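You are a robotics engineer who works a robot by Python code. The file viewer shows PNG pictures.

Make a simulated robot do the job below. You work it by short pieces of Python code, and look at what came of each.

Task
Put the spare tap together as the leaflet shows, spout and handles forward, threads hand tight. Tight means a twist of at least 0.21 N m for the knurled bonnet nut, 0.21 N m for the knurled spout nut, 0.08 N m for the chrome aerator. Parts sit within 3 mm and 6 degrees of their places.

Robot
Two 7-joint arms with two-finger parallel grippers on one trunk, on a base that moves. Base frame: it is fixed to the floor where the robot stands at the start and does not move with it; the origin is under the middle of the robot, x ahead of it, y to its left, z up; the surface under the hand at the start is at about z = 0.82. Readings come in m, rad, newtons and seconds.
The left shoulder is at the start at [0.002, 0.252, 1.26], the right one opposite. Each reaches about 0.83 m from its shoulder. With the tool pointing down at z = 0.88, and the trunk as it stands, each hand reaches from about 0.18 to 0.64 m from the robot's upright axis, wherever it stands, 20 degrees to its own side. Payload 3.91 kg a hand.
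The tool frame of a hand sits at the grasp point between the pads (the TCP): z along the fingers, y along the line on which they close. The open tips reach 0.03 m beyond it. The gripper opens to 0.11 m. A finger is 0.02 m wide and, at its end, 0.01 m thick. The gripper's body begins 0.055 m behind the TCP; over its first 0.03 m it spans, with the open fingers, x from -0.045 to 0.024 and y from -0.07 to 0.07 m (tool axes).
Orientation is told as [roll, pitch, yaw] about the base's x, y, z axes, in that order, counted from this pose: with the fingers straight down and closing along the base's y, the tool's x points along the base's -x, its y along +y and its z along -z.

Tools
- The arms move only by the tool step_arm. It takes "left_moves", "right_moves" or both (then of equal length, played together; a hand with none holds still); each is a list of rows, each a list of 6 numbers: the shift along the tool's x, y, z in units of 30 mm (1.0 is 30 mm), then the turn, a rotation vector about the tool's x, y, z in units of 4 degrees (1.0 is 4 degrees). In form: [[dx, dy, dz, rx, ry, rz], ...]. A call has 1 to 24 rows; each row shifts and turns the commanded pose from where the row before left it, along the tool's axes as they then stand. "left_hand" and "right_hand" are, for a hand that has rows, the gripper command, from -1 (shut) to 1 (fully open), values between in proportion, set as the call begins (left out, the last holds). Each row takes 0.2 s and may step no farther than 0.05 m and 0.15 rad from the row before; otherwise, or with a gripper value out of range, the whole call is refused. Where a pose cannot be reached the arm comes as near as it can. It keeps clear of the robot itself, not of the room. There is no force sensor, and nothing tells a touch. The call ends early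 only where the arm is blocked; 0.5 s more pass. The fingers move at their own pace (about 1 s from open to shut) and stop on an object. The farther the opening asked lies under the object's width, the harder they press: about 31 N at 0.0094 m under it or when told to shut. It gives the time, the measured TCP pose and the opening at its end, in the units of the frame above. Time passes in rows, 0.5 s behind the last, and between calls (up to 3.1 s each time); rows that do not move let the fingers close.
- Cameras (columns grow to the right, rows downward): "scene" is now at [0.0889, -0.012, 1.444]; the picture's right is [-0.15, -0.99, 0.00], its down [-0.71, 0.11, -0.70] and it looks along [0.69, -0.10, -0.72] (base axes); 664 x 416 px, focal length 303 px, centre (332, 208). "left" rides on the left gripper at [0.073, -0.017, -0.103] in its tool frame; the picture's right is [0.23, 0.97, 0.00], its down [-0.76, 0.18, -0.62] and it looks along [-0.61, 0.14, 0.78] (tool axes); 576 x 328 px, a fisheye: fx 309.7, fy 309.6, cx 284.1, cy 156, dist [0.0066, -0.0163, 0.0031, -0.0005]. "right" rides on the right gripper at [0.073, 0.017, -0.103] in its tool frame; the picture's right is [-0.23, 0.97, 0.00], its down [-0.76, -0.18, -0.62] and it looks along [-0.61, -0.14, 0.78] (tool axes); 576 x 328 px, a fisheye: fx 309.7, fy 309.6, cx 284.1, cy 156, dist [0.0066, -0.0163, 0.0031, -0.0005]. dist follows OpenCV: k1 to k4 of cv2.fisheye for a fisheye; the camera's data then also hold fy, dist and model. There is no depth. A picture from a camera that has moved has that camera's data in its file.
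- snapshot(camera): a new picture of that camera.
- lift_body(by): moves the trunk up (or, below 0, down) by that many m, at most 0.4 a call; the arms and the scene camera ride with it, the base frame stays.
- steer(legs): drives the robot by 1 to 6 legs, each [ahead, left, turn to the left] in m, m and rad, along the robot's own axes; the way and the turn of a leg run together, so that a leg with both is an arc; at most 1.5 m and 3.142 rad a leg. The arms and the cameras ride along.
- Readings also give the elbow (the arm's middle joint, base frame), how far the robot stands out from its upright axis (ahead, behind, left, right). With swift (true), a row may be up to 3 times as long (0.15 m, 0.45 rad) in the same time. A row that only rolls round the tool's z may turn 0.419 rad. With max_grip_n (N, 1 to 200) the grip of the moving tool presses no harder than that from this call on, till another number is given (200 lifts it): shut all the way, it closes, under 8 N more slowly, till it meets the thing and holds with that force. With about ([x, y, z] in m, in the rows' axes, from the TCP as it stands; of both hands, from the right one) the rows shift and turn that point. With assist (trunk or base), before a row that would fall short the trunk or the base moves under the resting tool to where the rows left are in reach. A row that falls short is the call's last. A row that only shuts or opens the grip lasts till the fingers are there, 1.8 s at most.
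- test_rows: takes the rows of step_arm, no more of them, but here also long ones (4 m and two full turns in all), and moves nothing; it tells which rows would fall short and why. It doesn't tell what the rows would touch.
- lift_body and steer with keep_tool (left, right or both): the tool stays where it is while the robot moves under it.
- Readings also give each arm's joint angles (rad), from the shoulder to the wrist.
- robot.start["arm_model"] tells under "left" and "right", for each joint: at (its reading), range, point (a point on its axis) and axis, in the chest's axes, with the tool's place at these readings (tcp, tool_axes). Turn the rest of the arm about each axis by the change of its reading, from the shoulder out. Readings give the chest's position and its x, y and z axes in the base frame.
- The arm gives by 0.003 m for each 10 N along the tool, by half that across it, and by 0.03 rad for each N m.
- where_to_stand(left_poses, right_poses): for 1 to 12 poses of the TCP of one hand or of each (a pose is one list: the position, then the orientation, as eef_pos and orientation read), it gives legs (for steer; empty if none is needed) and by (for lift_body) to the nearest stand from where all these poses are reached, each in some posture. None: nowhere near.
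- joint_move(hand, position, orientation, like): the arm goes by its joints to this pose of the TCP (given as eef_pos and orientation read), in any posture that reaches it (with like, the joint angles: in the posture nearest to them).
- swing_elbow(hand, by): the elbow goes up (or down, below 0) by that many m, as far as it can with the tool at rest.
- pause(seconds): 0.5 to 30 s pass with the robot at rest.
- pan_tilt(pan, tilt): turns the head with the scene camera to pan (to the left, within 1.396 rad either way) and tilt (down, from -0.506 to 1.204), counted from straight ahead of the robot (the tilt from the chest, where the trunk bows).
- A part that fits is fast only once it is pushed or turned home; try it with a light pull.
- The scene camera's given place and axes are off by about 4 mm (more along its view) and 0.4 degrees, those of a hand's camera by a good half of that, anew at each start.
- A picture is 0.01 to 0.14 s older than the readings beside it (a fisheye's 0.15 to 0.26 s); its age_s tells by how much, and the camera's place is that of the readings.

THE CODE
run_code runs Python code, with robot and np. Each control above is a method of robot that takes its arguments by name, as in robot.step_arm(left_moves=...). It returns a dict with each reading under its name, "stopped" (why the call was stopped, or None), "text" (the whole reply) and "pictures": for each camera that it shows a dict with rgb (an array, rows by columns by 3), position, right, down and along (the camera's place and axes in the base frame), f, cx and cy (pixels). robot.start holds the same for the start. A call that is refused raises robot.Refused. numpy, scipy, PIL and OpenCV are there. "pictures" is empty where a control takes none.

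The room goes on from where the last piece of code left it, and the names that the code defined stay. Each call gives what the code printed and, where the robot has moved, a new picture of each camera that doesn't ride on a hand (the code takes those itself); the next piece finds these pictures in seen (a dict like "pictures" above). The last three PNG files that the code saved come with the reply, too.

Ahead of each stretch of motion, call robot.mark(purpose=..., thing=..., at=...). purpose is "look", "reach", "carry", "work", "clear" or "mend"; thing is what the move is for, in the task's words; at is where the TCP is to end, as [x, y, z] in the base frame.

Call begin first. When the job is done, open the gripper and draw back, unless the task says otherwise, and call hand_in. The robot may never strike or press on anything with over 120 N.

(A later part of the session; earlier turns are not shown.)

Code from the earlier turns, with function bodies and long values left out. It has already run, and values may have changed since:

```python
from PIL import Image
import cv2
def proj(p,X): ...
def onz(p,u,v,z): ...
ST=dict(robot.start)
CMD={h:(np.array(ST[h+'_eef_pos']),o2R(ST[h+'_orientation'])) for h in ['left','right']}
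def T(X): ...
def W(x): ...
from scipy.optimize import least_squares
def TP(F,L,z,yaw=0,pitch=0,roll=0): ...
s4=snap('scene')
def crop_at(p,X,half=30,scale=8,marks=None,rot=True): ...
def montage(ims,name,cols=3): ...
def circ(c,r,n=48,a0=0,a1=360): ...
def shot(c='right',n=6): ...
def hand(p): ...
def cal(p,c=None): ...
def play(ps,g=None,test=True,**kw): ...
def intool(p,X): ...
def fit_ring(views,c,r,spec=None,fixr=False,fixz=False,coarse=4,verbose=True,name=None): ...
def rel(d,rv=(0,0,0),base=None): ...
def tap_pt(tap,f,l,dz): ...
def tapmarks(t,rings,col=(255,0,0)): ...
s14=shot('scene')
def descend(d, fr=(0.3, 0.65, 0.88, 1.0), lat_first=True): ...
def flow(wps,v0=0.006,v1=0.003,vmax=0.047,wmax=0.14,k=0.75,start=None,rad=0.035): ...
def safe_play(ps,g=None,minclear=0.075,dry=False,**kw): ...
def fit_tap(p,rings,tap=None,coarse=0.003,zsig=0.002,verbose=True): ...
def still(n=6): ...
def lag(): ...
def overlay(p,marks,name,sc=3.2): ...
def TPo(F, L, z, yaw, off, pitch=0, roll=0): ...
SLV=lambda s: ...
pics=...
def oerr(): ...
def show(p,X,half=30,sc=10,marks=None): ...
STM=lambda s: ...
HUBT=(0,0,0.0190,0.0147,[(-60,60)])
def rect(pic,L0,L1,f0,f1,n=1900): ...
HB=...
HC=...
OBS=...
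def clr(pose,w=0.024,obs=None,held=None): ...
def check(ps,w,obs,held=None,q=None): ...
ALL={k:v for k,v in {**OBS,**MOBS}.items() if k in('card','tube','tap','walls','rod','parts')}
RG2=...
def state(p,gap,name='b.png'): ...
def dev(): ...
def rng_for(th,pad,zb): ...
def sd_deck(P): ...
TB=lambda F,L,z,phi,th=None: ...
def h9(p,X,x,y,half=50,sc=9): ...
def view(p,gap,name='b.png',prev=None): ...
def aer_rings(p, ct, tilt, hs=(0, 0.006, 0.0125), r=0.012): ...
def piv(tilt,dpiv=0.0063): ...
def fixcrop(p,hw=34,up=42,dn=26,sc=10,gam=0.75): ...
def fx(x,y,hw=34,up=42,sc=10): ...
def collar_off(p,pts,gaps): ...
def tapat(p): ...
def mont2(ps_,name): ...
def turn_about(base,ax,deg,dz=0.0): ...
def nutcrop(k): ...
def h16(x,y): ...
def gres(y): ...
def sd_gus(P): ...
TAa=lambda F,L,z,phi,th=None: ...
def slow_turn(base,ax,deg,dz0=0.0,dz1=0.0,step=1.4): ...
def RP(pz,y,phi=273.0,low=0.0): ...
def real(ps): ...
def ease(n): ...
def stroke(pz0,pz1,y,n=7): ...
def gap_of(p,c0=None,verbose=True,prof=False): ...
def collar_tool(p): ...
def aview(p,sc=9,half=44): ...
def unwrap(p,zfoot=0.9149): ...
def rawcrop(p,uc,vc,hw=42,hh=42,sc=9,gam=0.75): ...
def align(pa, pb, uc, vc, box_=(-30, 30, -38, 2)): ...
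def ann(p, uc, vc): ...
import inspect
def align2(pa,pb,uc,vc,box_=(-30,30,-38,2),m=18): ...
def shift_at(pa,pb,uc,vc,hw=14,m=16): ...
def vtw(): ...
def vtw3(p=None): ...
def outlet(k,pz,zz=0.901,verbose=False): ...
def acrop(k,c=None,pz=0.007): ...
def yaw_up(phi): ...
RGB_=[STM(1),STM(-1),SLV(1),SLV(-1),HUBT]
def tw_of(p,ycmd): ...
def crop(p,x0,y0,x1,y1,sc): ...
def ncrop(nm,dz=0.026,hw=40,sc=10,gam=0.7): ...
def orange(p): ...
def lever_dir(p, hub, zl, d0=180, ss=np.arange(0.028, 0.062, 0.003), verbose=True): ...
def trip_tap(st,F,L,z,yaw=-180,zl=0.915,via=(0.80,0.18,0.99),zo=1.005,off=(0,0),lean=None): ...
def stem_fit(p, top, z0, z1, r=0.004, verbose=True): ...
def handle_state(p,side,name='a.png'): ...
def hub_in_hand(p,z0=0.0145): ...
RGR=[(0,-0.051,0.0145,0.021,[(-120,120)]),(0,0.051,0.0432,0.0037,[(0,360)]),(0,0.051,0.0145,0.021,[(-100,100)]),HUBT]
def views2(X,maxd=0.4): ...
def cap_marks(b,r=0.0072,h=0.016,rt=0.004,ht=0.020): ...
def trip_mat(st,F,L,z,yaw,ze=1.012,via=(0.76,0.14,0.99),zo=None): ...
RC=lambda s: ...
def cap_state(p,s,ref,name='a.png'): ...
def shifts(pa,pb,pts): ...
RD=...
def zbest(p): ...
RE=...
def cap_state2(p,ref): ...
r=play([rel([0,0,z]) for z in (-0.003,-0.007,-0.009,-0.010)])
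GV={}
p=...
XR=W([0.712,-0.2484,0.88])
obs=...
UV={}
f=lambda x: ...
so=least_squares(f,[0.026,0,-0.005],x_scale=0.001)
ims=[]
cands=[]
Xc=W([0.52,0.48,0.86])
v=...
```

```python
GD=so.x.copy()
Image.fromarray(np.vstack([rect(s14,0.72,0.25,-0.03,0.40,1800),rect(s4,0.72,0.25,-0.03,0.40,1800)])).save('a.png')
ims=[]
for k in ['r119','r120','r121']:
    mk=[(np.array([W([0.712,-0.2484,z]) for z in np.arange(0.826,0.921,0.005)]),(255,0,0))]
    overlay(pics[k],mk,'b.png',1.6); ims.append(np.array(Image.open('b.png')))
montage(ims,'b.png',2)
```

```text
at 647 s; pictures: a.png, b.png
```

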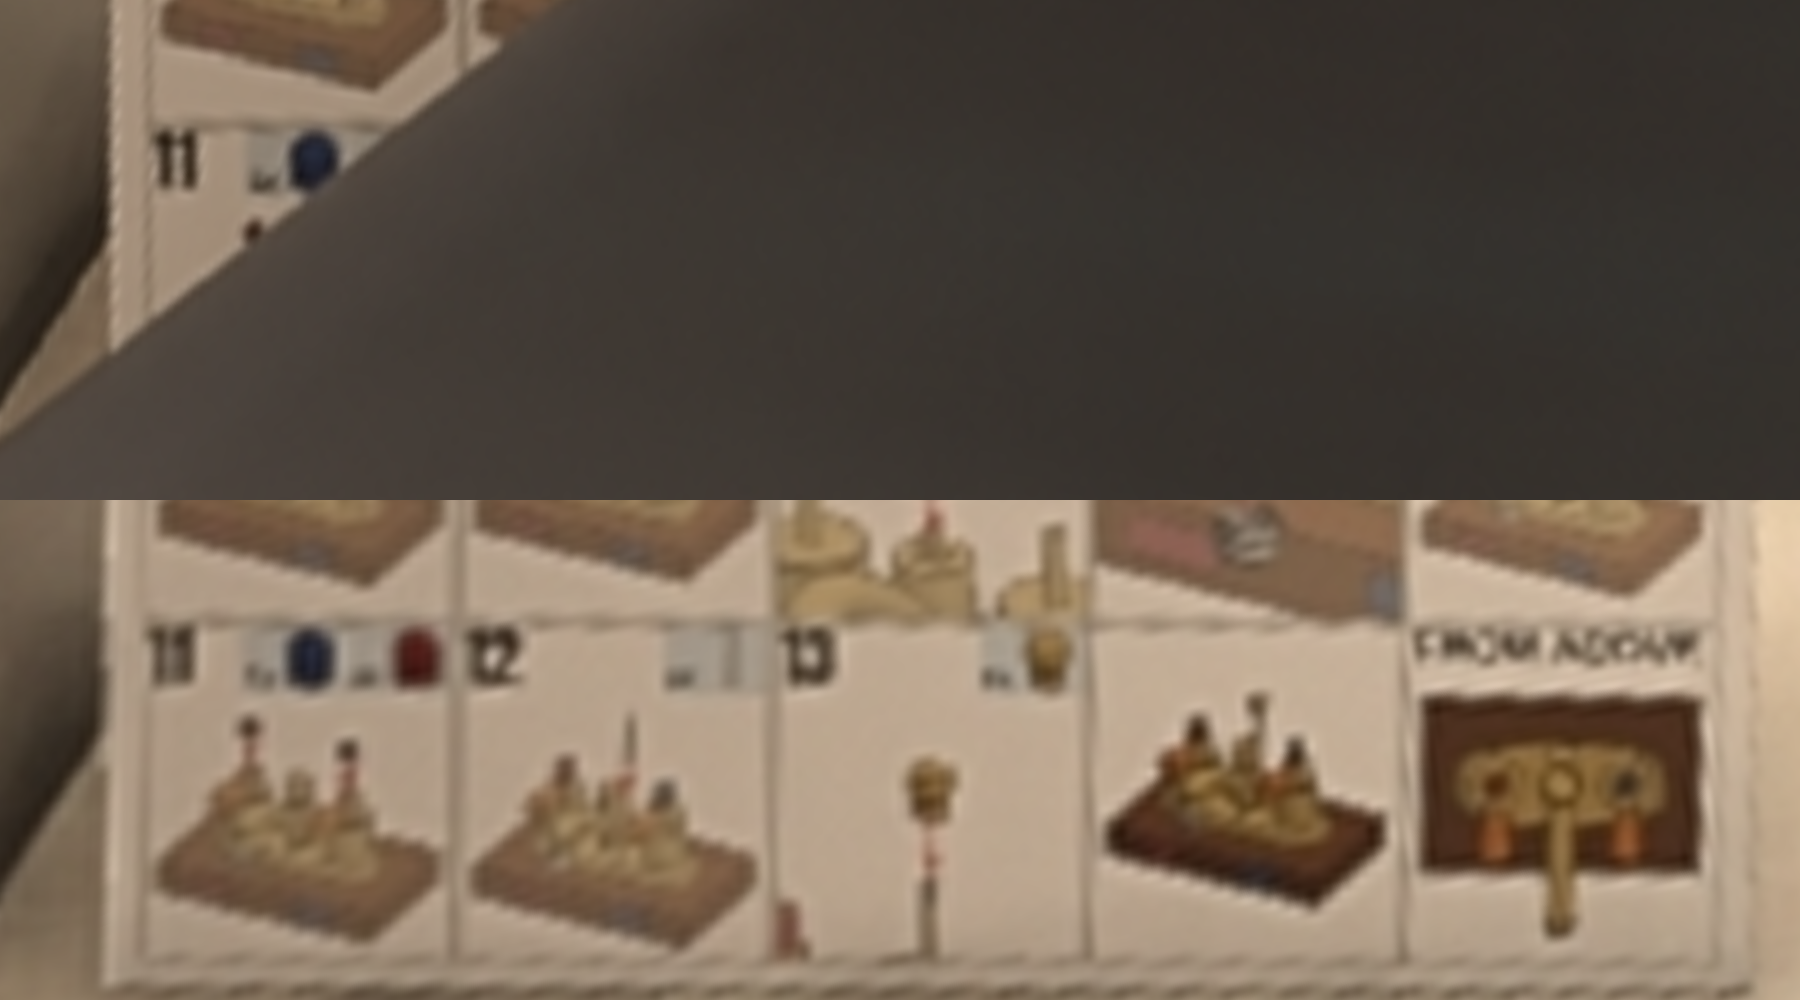

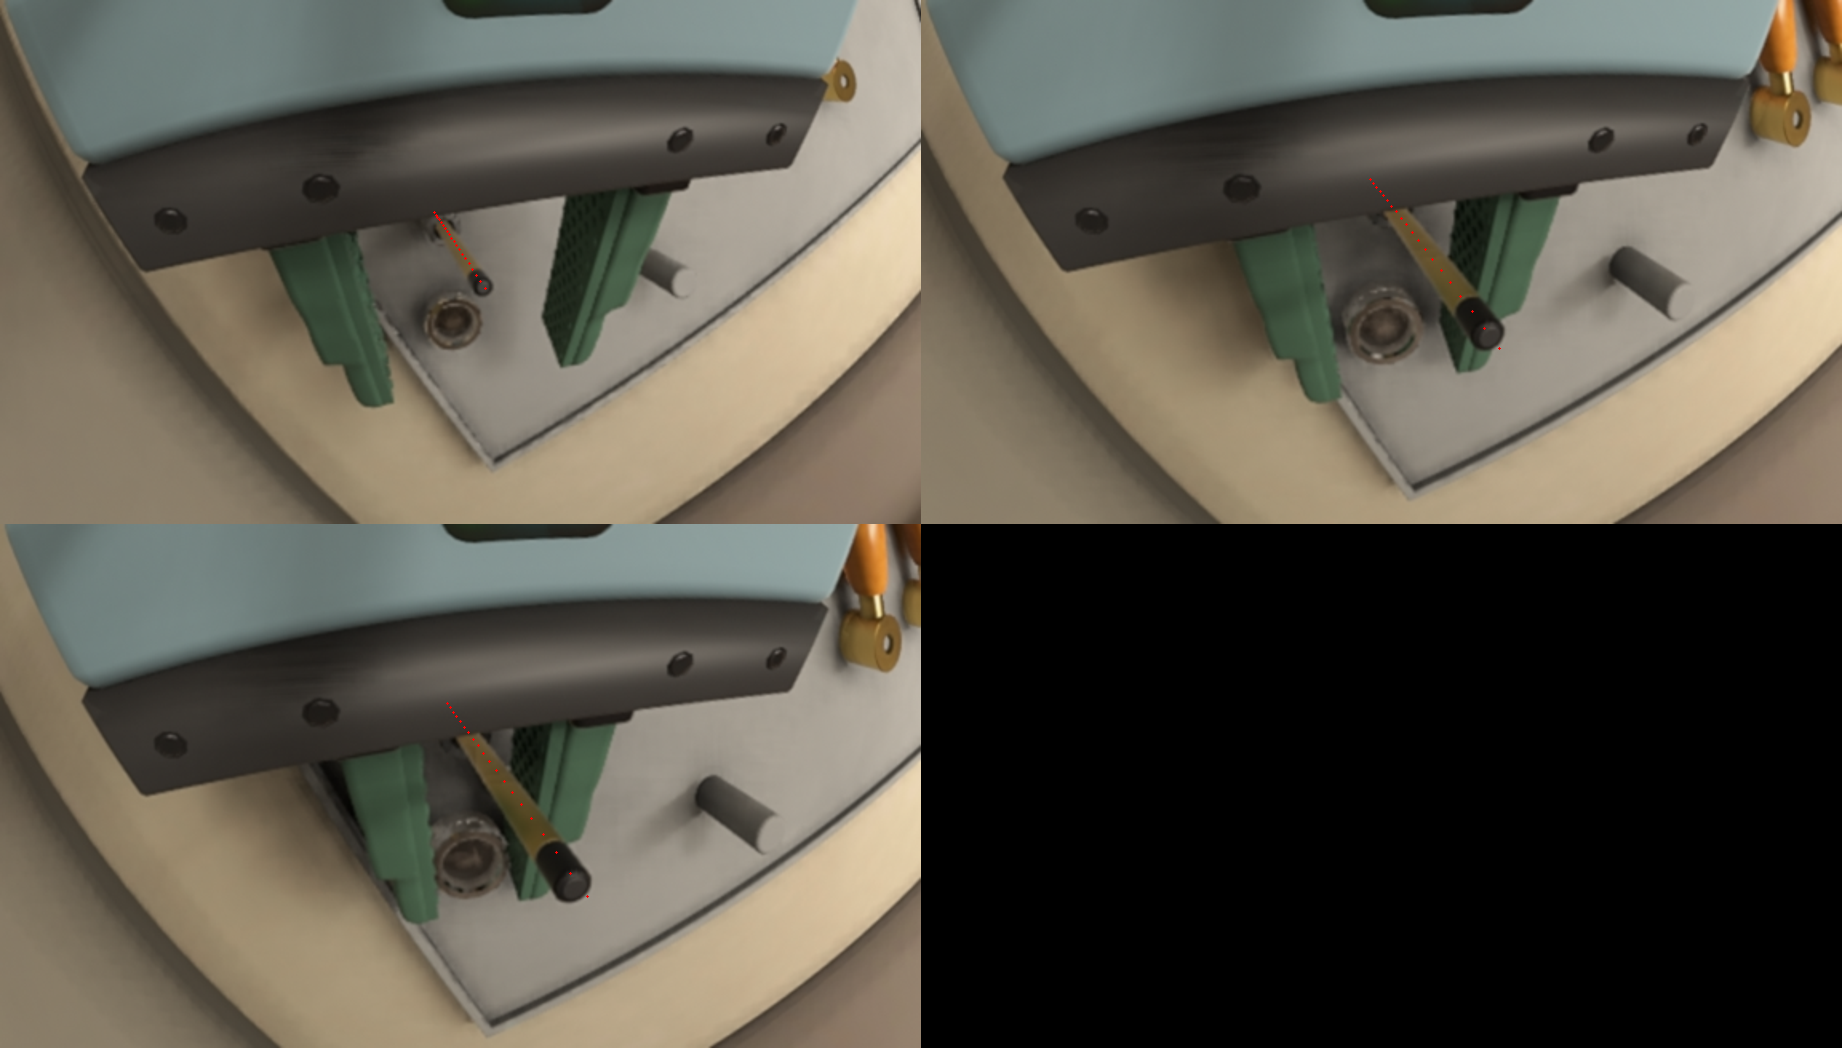

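```python
robot.mark(purpose='clear',thing='blue cap',at=[float(x) for x in rel([0,0,-0.03])[0]])
r=play([rel([0,0,0.002])]); print(dev())
c=T(CMD['right'][0])
robot.mark(purpose='reach',thing='lift rod',at=[float(x) for x in W([0.714,-0.2484,0.928])])
ps=[CMD['right']]+flow([TP(c[0],c[1],1.015,-180),TP(0.78,0.10,1.005,-180),TP(0.7155,-0.2475,0.99,-180),TP(0.7155,-0.2475,0.954,-180)]); ps+=[ps[-1]]
out=check(ps,0.025,ALL); print(len(ps)); print(np.round([T(x[0]) for x in ps[:5]],4))
r=safe_play(ps,g=0.025); print(r['stopped'],dev(),oerr())
p=still(); pics['r204']=p
mk=[(np.array([W([0.712,-0.2484,z]) for z in np.arange(0.826,0.916,0.005)]),(255,0,0))]
overlay(p,mk,'a.png')
montage([show(p,W([0.712,-0.2484,0.88]),50,10,mk)],'b.png')
```

```text
t 647.8 T [0.816  0.3358 0.964 ] w 0.0153 q [ 1.12  1.18 -1.1   1.41 -1.77  1.48  1.15] elbT [0.668 0.072 1.189]
[-1.8 -0.9  0.2]
end q [ 1.34  2.25 -2.03  1.34 -1.11  0.95 -0.16] elb [ 0.466 -0.18   1.313] min clear 0.14 at row 0 max j2 2.29 min margin [1.62 0.28 0.54 0.68 1.09 0.46 1.84] err 0.0
{'card': (0.0985, 5), 'tube': (0.038, 0), 'tap': (0.0078, 0), 'walls': (0.0368, 0), 'rod': (0.0123, 18), 'parts': (0.094, 18)}
arm: card 0.075 lowest 1.093 wall 0.086 max dq [0.07 0.14 0.1  0.12 0.06 0.1  0.15]
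20
[[0.8188 0.3363 0.964 ]
 [0.8188 0.3363 0.9707]
 [0.8186 0.3349 0.987 ]
 [0.8141 0.3078 1.0089]
 [0.8066 0.2619 1.0111]]
end q [ 1.34  2.25 -2.03  1.34 -1.11  0.95 -0.16] elb [ 0.466 -0.18   1.313] min clear 0.14 at row 0 max j2 2.29 min margin [1.62 0.28 0.54 0.68 1.09 0.46 1.84] err 0.0
rows 20
t 652.3 T [ 0.7131 -0.2467  0.9517] w 0.0253 q [ 1.35  2.26 -2.03  1.35 -1.12  0.95 -0.16] elbT [ 0.462 -0.182  1.31 ]
None [-2.9  0.2 -1.7] (array([ 0.003, -0.002,  0.002]), array([ 0.0021, -0.0025,  0.0018]), array([-0.0024,  0.0008, -0.0023]), array([-0.0034, -0.0004, -0.0011]))
at 653 s; pictures: scene, a.png, b.png
```

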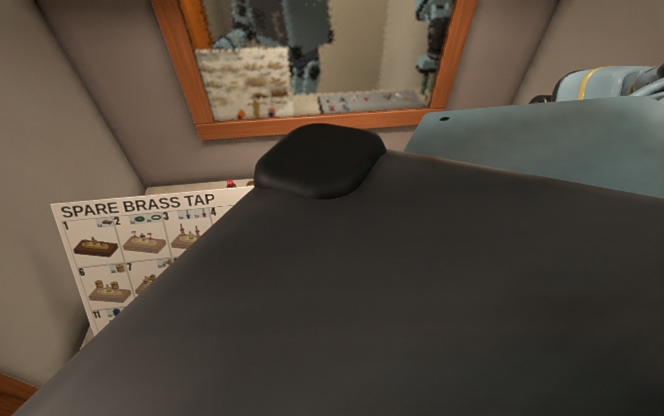

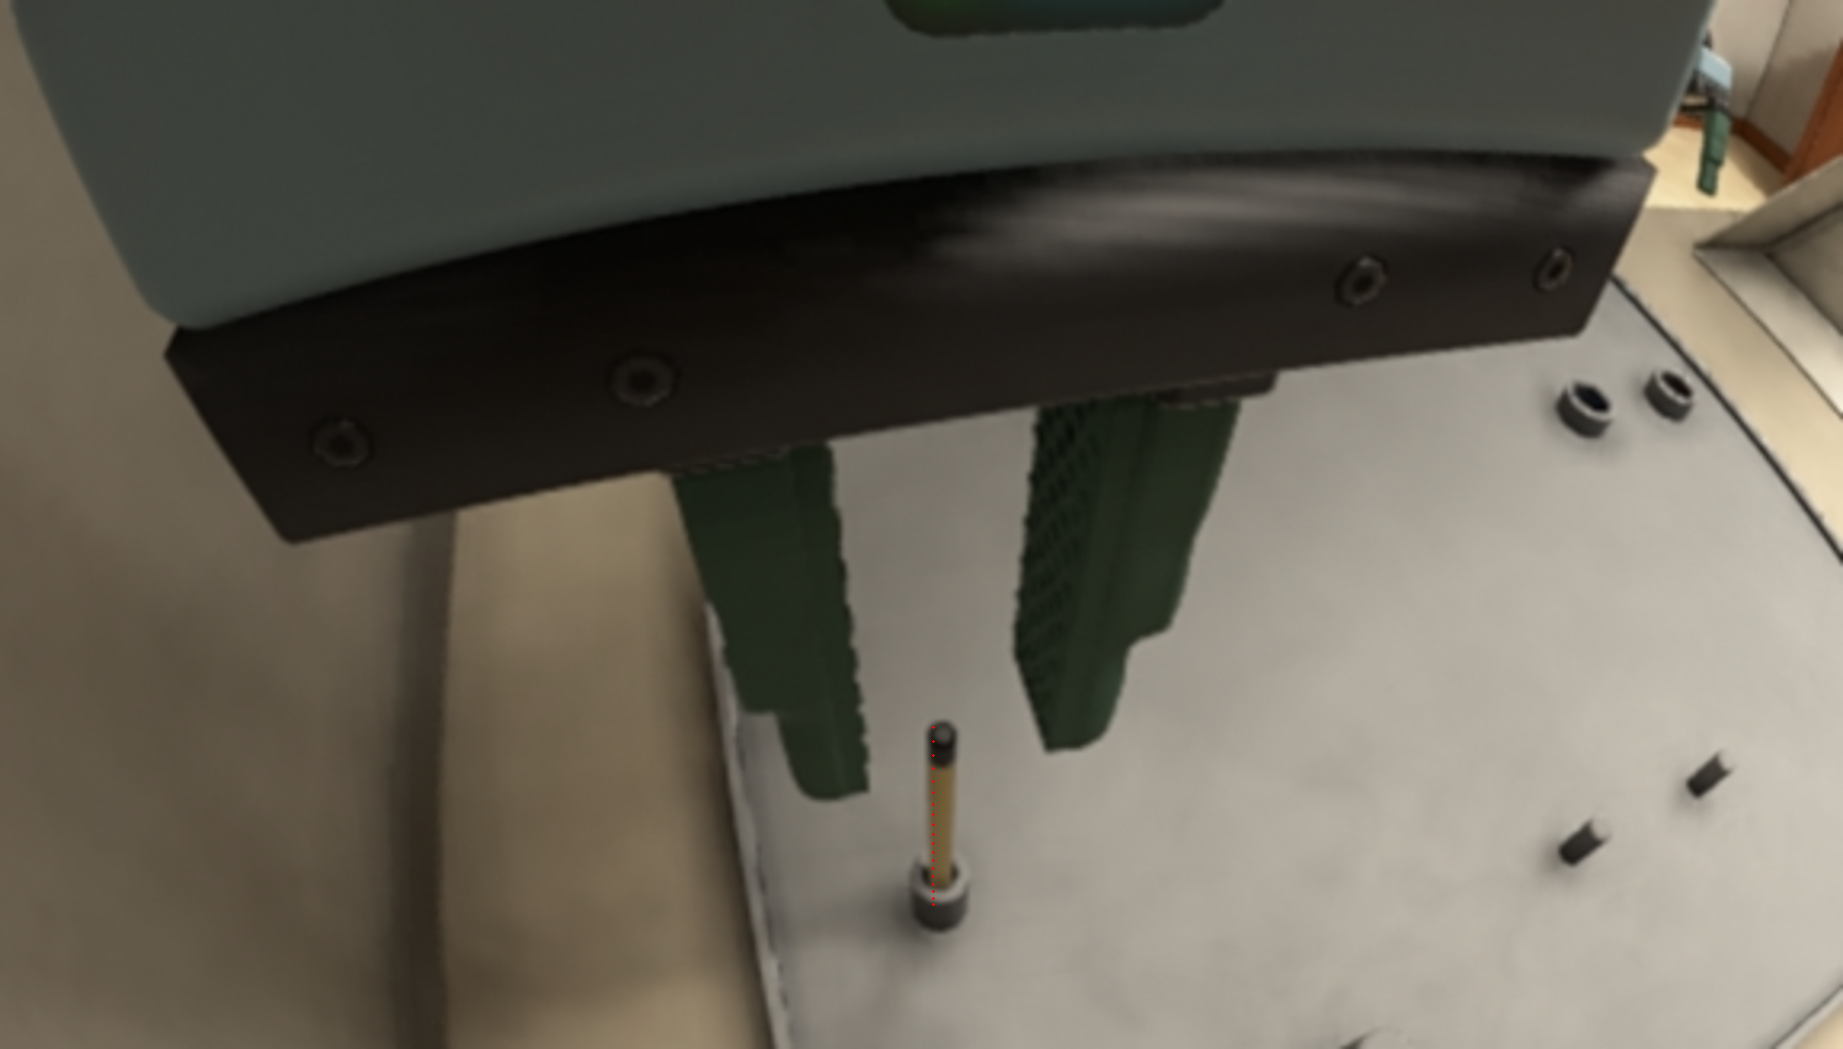

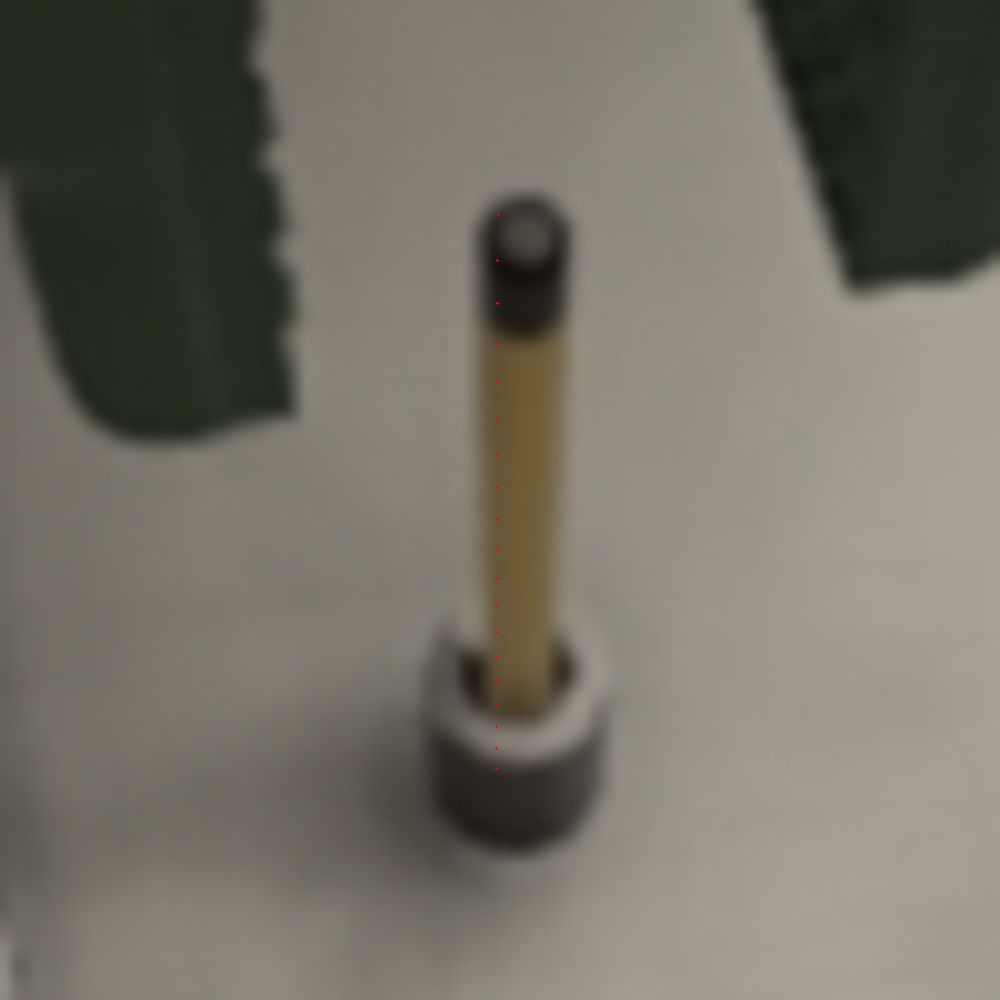

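```python
p=pics['r204']; dzz=hand(p)[0][2]-zbest(p); print('dz',dzz)
def cuv(p,X,half,sc,x_,y_):
    u0,v0=proj(cal(p),X); return np.array([round(u0)+half-(x_+0.5)/sc-0.5,round(v0)+half-(y_+0.5)/sc-0.5])
hb,hr=fit_ring([p],W([0.712,-0.247,0.826+dzz]),0.0063,[(-75,75)],fixz=True,coarse=3)
ht,hr2=fit_ring([p],hb+[0,0,0.022],hr,[(-100,100)],fixz=True,fixr=True,coarse=2)
uv=cuv(p,W([0.712,-0.2484,0.88]),50,10,524,236)
for z in (0.911,0.913,0.915): X=onz(cal(p),*uv,z); print(z,T(X),intool(p,X))
print(intool(p,hb),intool(p,ht))
tops={'r204':uv,'r80':cuv(pics['r80'],XR,75,4,1060-600,207),'r71':cuv(pics['r71'],XR,75,4,1054-600,684-600),'r70':cuv(pics['r70'],XR,75,4,1640-1200,756-600),
 'r119':np.array([575-483/1.6,327-287/1.6]),'r120':np.array([575-(1488-921)/1.6,327-333/1.6]),'r121':np.array([575-573/1.6,327-(884-524)/1.6])}
so=least_squares(lambda x:np.concatenate([(proj(cal(pics[k]),x)-v)*np.linalg.norm(x-pics[k]['pos0'])/0.31 for k,v in tops.items()]),W([0.712,-0.248,0.914]),x_scale=0.001); print(T(so.x),np.round(so.fun,1))
print(stem_fit(p,onz(cal(p),*uv,0.913),0.012,0.055,r=0.0025))
```

```text
dz 0.00011789455299549001
ring T [ 0.7129 -0.2471  0.8261] r 0.00633 rms [(0.1, 25)]
ring T [ 0.7126 -0.2472  0.8481] r 0.00633 rms [(0.29, 29)]
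0.911 [ 0.7109 -0.2467  0.911 ] [-0.0024 -0.0002  0.0407]
0.913 [ 0.712 -0.247  0.913] [-0.0014  0.0001  0.0387]
0.915 [ 0.713  -0.2473  0.915 ] [-0.0004  0.0003  0.0367]
[-0.0003  0.0004  0.1256] [-0.0006  0.0004  0.1036]
[ 0.7127 -0.2478  0.9156] [ 0.6  0.4  0.5  1.2 -0.3  0.9  1.1  0.7 -0.2  1.2 -0.2  0.4 -0.3  1.2]
pin side [-0.12  0.08 -0.27 -0.04 -0.1  -0.18] r [2.2  2.58 2.38 2.18 2.24 2.35]
[ 0.      0.0001 -0.    ]
at 653 s; pictures: none, as the robot has not moved
```

```python
r=play(descend([0.0014,0.0003,0.026]),g=0.014); print(r['stopped'],dev(),lag())
p=shot(); pics['r205']=p; dzz=hand(p)[0][2]-zbest(p)
hb,hr=fit_ring([p],np.r_[hb[:2],0.826+dzz],0.0063,[(-75,75)],fixz=True,fixr=True,coarse=4); d=intool(p,hb); print(d)
top=np.r_[hb[:2],0.9145+dzz]; e=stem_fit(p,top,0.012,0.05,r=0.0024); d=intool(p,top+e); print(d)
assert abs(d[1])<0.003 and -0.005<d[0]<0.001
b=rel([0,d[1],0]) if abs(d[1])>0.0003 else CMD['right']
r=play([b]*2,g=0.0,test=False,max_grip_n=200); print(r['stopped'],dev())
p=still(); pics['r206']=p; print(ST['right_width'])
Image.fromarray(np.hstack([crop(pics[k],255,180,335,300,9) for k in ('r205','r206')])).save('a.png')
```

```text
t 654.0 T [ 0.7141 -0.2472  0.9282] w 0.0145 q [ 1.4   2.22 -2.11  1.3  -1.11  0.91 -0.17] elbT [ 0.475 -0.18   1.297]
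None [-2.4 -0.1 -0.3] -0.0002641662729687688
ring T [ 0.7119 -0.2471  0.8255] r 0.0063 rms [(0.14, 25)]
[-0.0027  0.0004  0.1004]
pin side [ 0.05  0.    0.2  -0.09 -0.13 -0.19] r [2.38 2.49 2.32 2.16 2.23 2.32]
[-0.0027  0.0002  0.0119]
t 654.7 T [ 0.7142 -0.2472  0.9282] w 0.004 q [ 1.4   2.22 -2.11  1.3  -1.11  0.91 -0.17] elbT [ 0.475 -0.18   1.297]
None [-2.3 -0.1 -0.3]
0.004
at 655 s; pictures: scene, a.png
```

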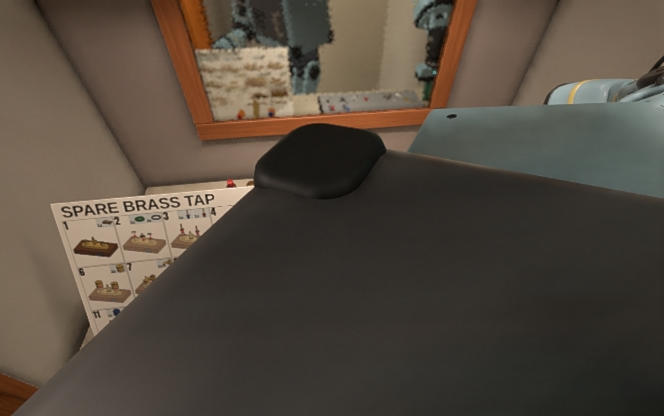

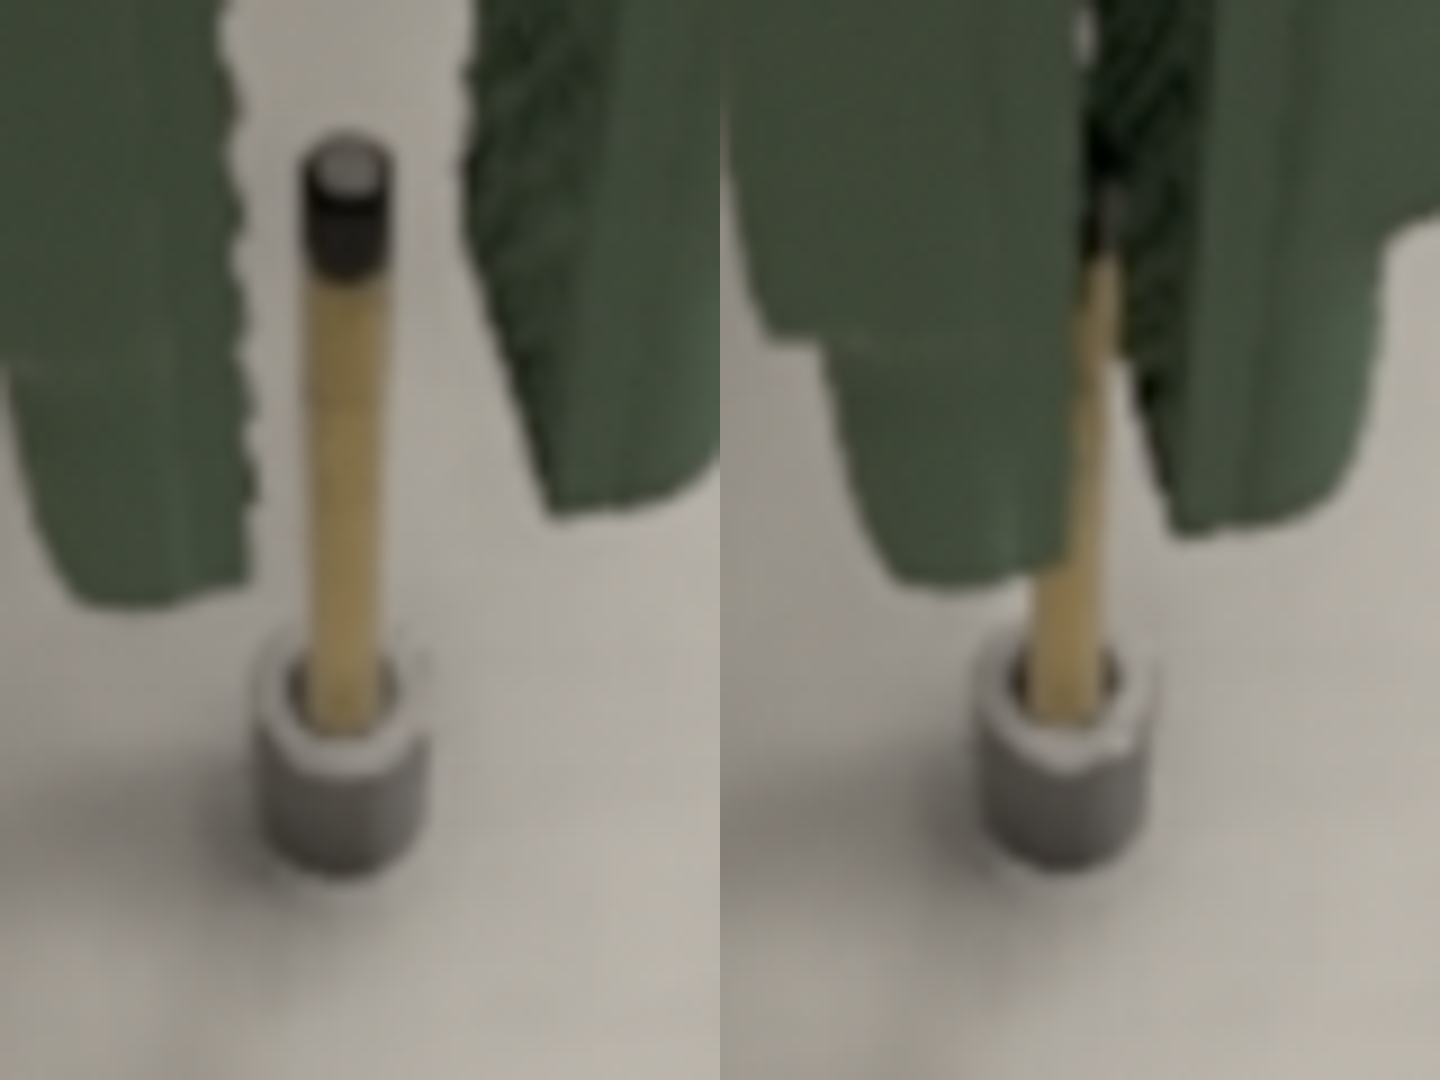

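```python
print(HC.min(0),HC.max(0),HB.min(0),HB.max(0))
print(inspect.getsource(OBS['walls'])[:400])
hr_=np.array([-0.0027,0.0003,0.1004]); GF,GL=0.8178+GD[0],0.3876+GD[1]; print(GF,GL)
for yw in (-180,-160,-140,-130,-120,-110,-100,-90):
    print(yw,clr(TPo(GF,GL,0.994,yw,hr_),0.005,ALL),clr(TPo(GF,GL,0.968,yw,hr_),0.014,ALL)['tap'])
s=shot('scene'); Image.fromarray(s4['rgb']).resize((1660,1040),Image.BICUBIC).save('a.png')
```

```text
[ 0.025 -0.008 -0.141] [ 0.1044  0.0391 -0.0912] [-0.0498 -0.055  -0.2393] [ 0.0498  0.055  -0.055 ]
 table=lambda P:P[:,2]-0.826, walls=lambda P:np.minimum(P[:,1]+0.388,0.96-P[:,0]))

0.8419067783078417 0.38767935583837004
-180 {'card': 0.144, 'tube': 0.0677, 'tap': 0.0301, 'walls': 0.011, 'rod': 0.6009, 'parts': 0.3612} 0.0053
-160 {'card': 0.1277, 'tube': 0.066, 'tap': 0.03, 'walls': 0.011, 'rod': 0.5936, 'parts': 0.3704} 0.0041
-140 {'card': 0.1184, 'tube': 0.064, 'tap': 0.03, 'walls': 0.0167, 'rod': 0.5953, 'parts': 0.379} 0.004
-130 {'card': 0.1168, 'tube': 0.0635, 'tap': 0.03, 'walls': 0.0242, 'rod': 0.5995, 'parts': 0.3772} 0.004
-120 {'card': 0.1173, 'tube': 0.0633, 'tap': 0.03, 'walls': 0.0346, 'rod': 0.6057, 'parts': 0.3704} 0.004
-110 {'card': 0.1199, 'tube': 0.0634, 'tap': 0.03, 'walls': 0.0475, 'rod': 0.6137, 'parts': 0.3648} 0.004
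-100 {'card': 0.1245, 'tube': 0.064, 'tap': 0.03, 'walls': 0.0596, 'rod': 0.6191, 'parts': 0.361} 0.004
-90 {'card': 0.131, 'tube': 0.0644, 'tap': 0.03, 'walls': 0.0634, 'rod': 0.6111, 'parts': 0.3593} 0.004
at 655 s; pictures: a.png
```

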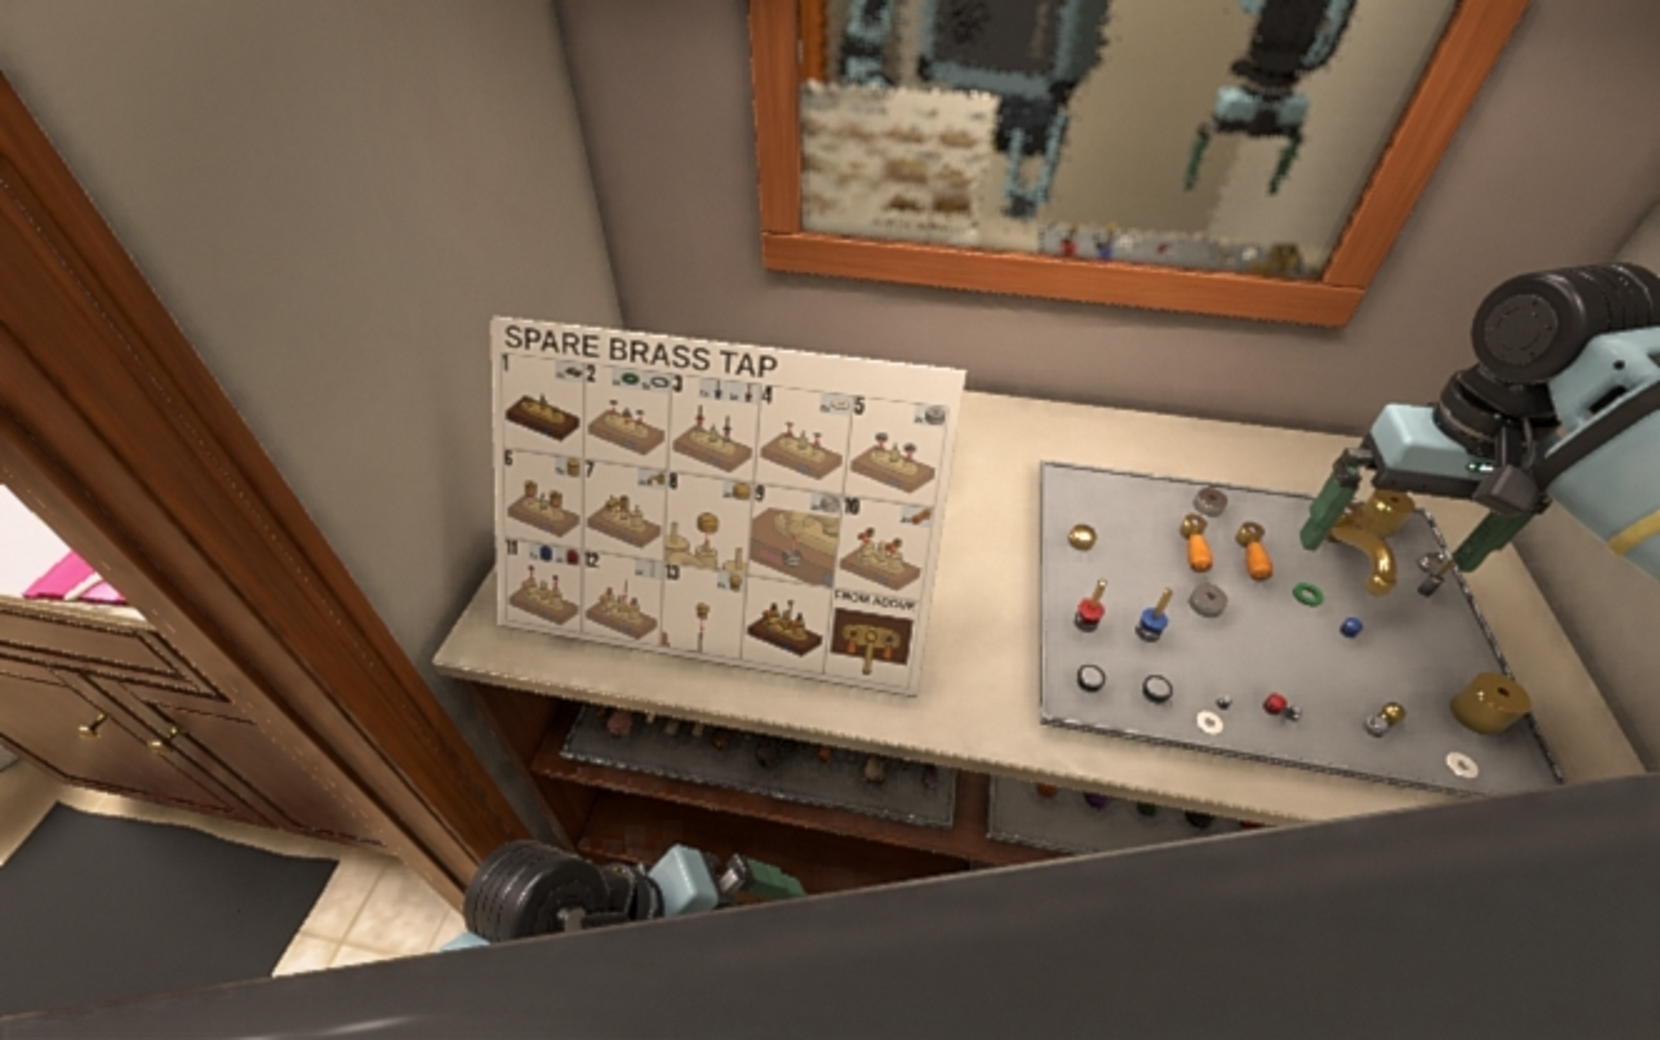

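```python
c=T(CMD['right'][0]); YR_=-115
ps=flow([TP(c[0],c[1],1.01,-180),TP(0.79,0.10,1.06,-148),TPo(GF+0.003,GL,1.085,YR_,hr_),TPo(GF+0.001,GL,0.9965,YR_,hr_)],rad=0.03); ps+=[ps[-1]]
RHELD=np.array([[-0.0027,0,z] for z in np.arange(0.03,0.1005,0.005)])
OB5=dict(ALL); OB5.pop('rod')
caps=lambda P:np.minimum(*[np.maximum(np.hypot(P[:,0]-0.8177,P[:,1]-L_)-0.012,P[:,2]-0.948) for L_ in(0.337,0.4385)]); OB5['caps']=caps
out=check(ps,0.005,OB5,RHELD); print(np.round([T(x[0]+x[1]@hr_) for x in ps],4)[[0,1,2,3,4,-9,-8,-7,-6,-5,-4,-3,-2]])
robot.mark(purpose='carry',thing='lift rod',at=[float(x) for x in W([GF,GL,0.97])])
r=safe_play(ps); print(r['stopped'],dev(),oerr())
p=still(); pics['r207']=p
dzz=hand(p)[0][2]-zbest(p); print('dz',dzz); t_,Rr=hand(p)
G=W([GF,GL,0.8876+dzz]); mk=[(circ(G,0.0058,30),(0,255,255)),(circ(G-[0,0,0.017],0.0058,30),(255,0,0)),(circ(t_+Rr@hr_,0.0024,16),(0,255,0))]
overlay(p,mk,'a.png'); montage([show(p,G,28,16,mk)],'b.png')
```

```text
end q [ 1.17  0.95 -0.91  1.16 -1.93  1.65 -0.08] elb [0.667 0.137 1.172] min clear 0.127 at row 20 max j2 2.31 min margin [1.58 0.25 0.48 0.7  0.94 0.2  2.7 ] err 0.0
{'card': (0.1036, 13), 'tube': (0.0171, 20), 'tap': (0.0102, 20), 'walls': (0.0387, 16), 'parts': (0.0748, 4), 'caps': (0.0268, 20)}
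arm: card 0.077 lowest 1.091 wall 0.085 max dq [0.09 0.17 0.12 0.15 0.1  0.12 0.11]
[[ 0.7142 -0.2481  0.8343]
 [ 0.7142 -0.2481  0.8505]
 [ 0.7156 -0.2413  0.8872]
 [ 0.7232 -0.2058  0.9126]
 [ 0.7325 -0.1616  0.9221]
 [ 0.8163  0.2427  0.9721]
 [ 0.8252  0.2879  0.976 ]
 [ 0.8341  0.3333  0.9779]
 [ 0.8422  0.3761  0.9669]
 [ 0.8436  0.3876  0.9273]
 [ 0.8432  0.3877  0.9076]
 [ 0.843   0.3877  0.8994]
 [ 0.8429  0.3877  0.8961]]
end q [ 1.17  0.95 -0.91  1.16 -1.93  1.65 -0.08] elb [0.667 0.137 1.172] min clear 0.127 at row 20 max j2 2.31 min margin [1.58 0.25 0.48 0.7  0.94 0.2  2.7 ] err 0.0
rows 22
t 659.8 T [0.8426 0.3895 0.9969] w 0.0042 q [ 1.18  0.96 -0.93  1.17 -1.91  1.64 -0.07] elbT [0.668 0.135 1.174]
None [-1.2 -0.7  0.2] (array([0.001 , 0.004 , 0.0023]), array([0.    , 0.0036, 0.0009]), array([-0.0012, -0.0007,  0.0004]), array([-0.0012, -0.0006, -0.0001]))
dz 0.0009399913997559795
at 660 s; pictures: scene, a.png, b.png
```

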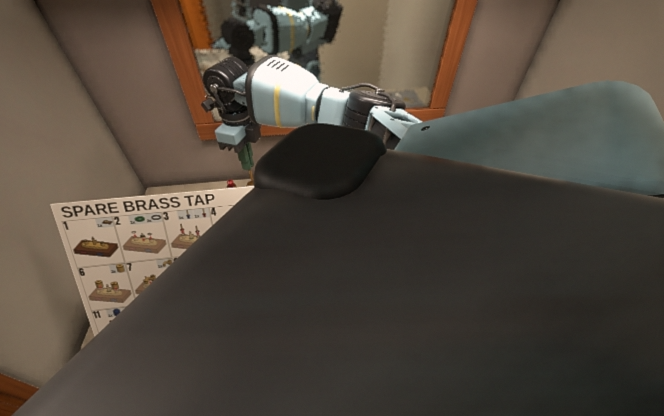

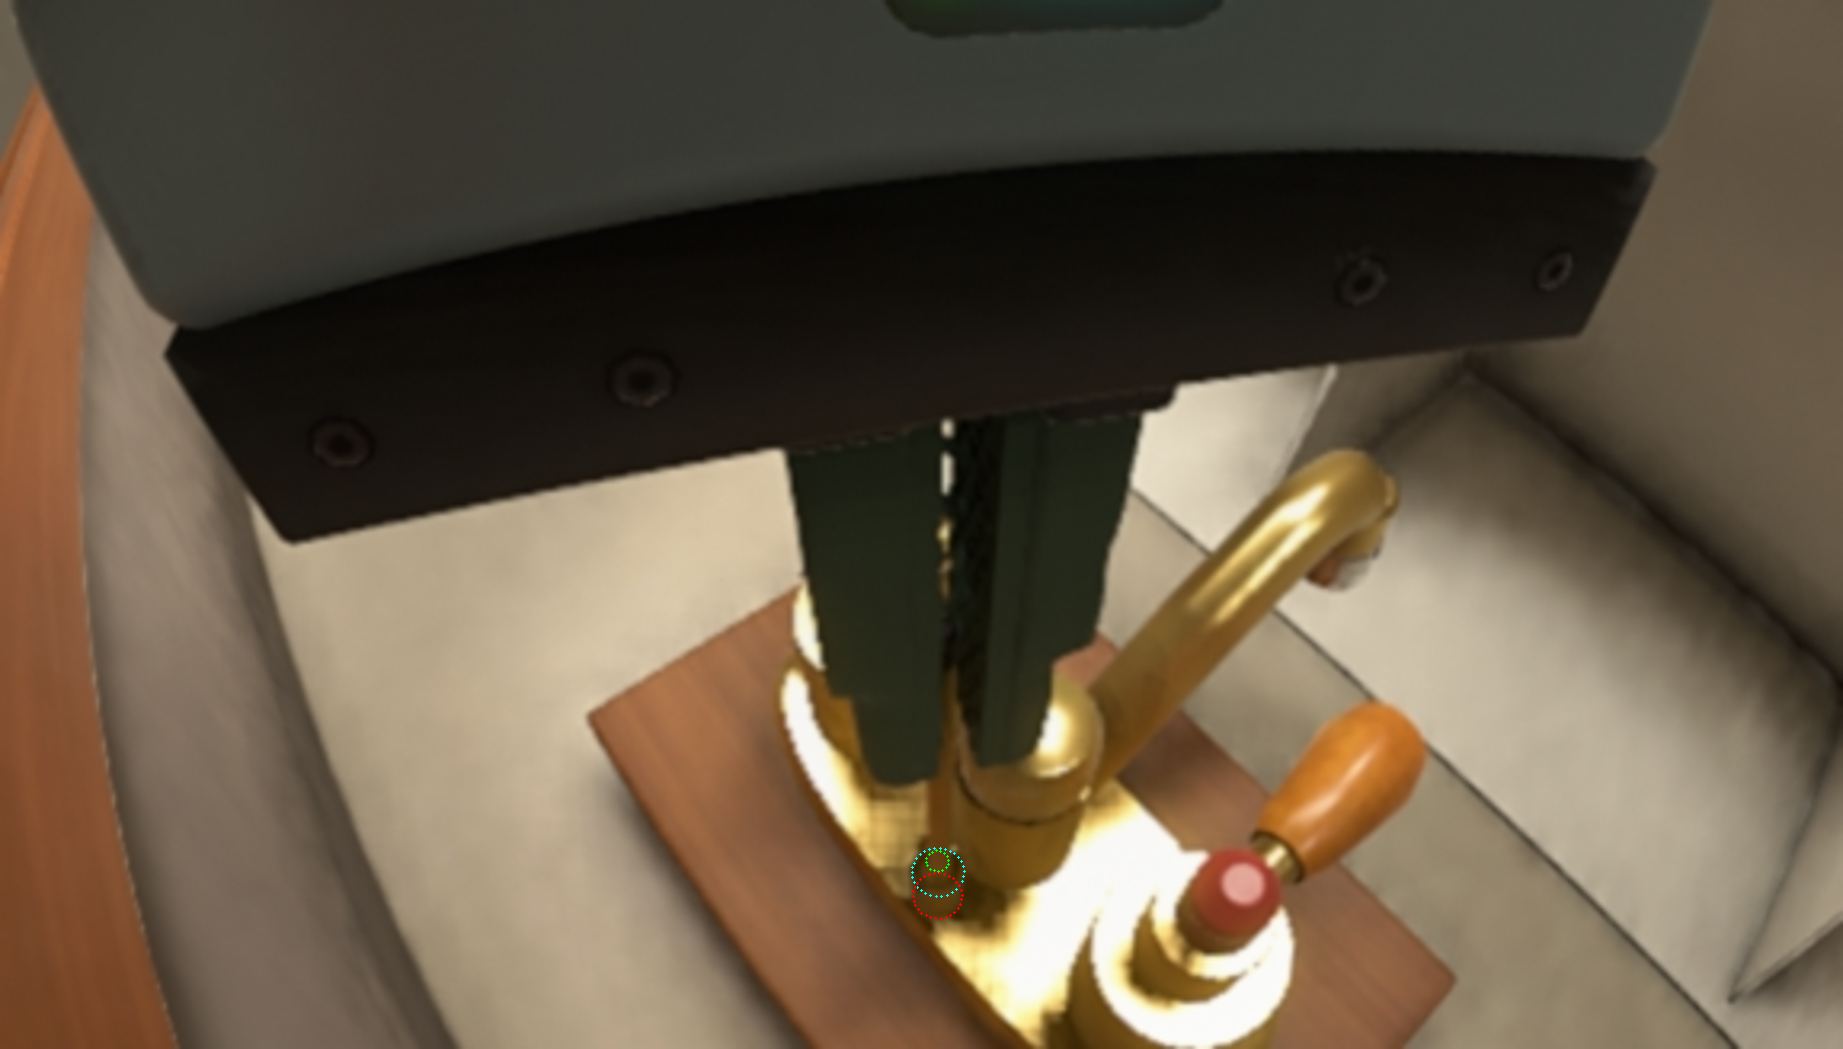

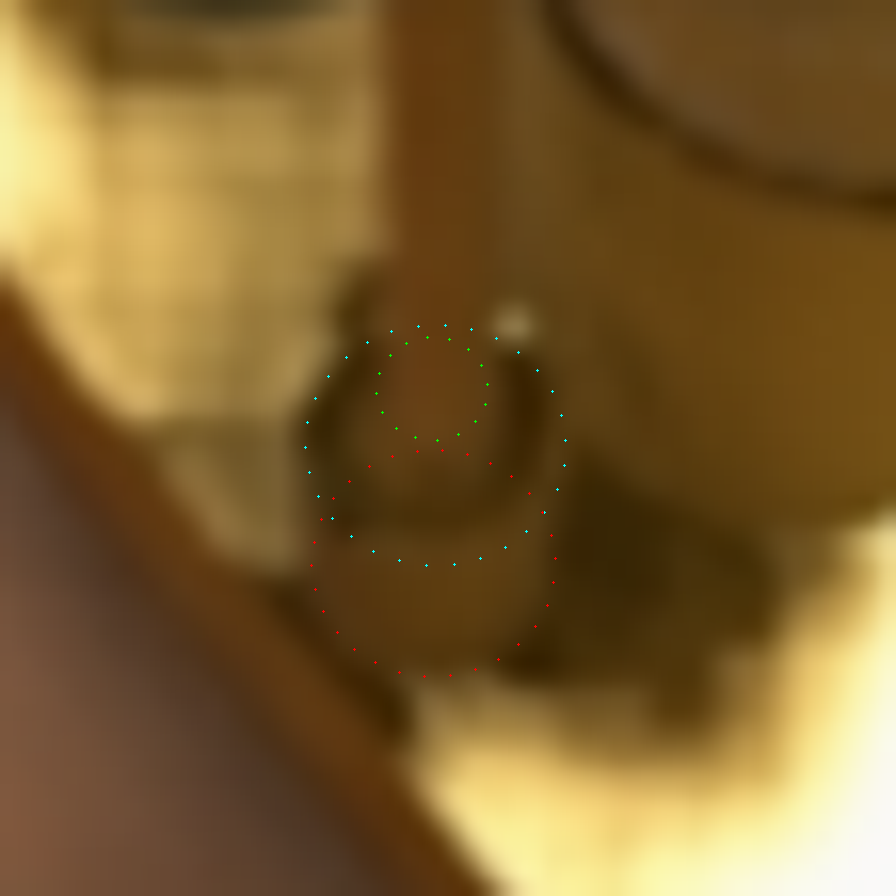

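```python
p=shot(n=16); pics['r207b']=p
RF=[(0,0.051,0.0145,0.021,[(-120,120)]),(0,0.051,0.0352,0.0117,[(-110,110)]),HUBT,(0,0,-0.0213,0.0147,[(-50,50)]),(GD[0],GD[1],GD[2]-0.017,0.0058,[(-60,60)])]
t1=fit_tap(p,RF,dict(c=W([0.8178,0.3876,0.8948+dzz]),yaw=0.0),coarse=0.003,zsig=0.0003)
G=tap_pt(t1,*GD); print('guide in tool',intool(p,G),'first guess',intool(p,W([GF,GL,0.8876+dzz])))
e=stem_fit(p,t_+Rr@hr_,-0.035,-0.012,r=0.0024); print('rod side',intool(p,t_+Rr@hr_+e))
def enh(p,X,half,sc,marks,lo=20,hi=140):
    q=dict(cal(p)); a=np.clip((p['rgbf']-lo*np.array([1,0.6,0.1]))/((hi-lo)*np.array([1,0.75,0.4])),0,1); q['rgb']=(a*255).astype(np.uint8); return crop_at(q,X,half,sc,marks)
mk=[(circ(G,0.0058,30),(0,255,255)),(circ(G,0.003,20),(0,255,255)),(circ(G-[0,0,0.017],0.0058,30),(255,0,0)),(circ(t_+Rr@hr_,0.0024,16),(0,255,0))]
montage([enh(p,G,22,20,None),enh(p,G,22,20,mk)],'b.png')
overlay(p,tapmarks(t1,RF),'a.png',2.4)
```

```text
tap T [0.8184 0.3874 0.8958] yaw 0.01 rms [(0.66, 27), (0.55, 28), (0.24, 13), (0.6, 17), (0.51, 14)]
guide in tool [-0.0029  0.0007  0.1084] first guess [-0.0029  0.0001  0.1084]
pin side [-0.97 -0.13 -0.15 -0.19 -0.54  0.42] r [3.23 2.41 2.46 2.51 2.25 3.27]
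rod side [-0.0027  0.0001  0.1004]
at 660 s; pictures: b.png, a.png
```

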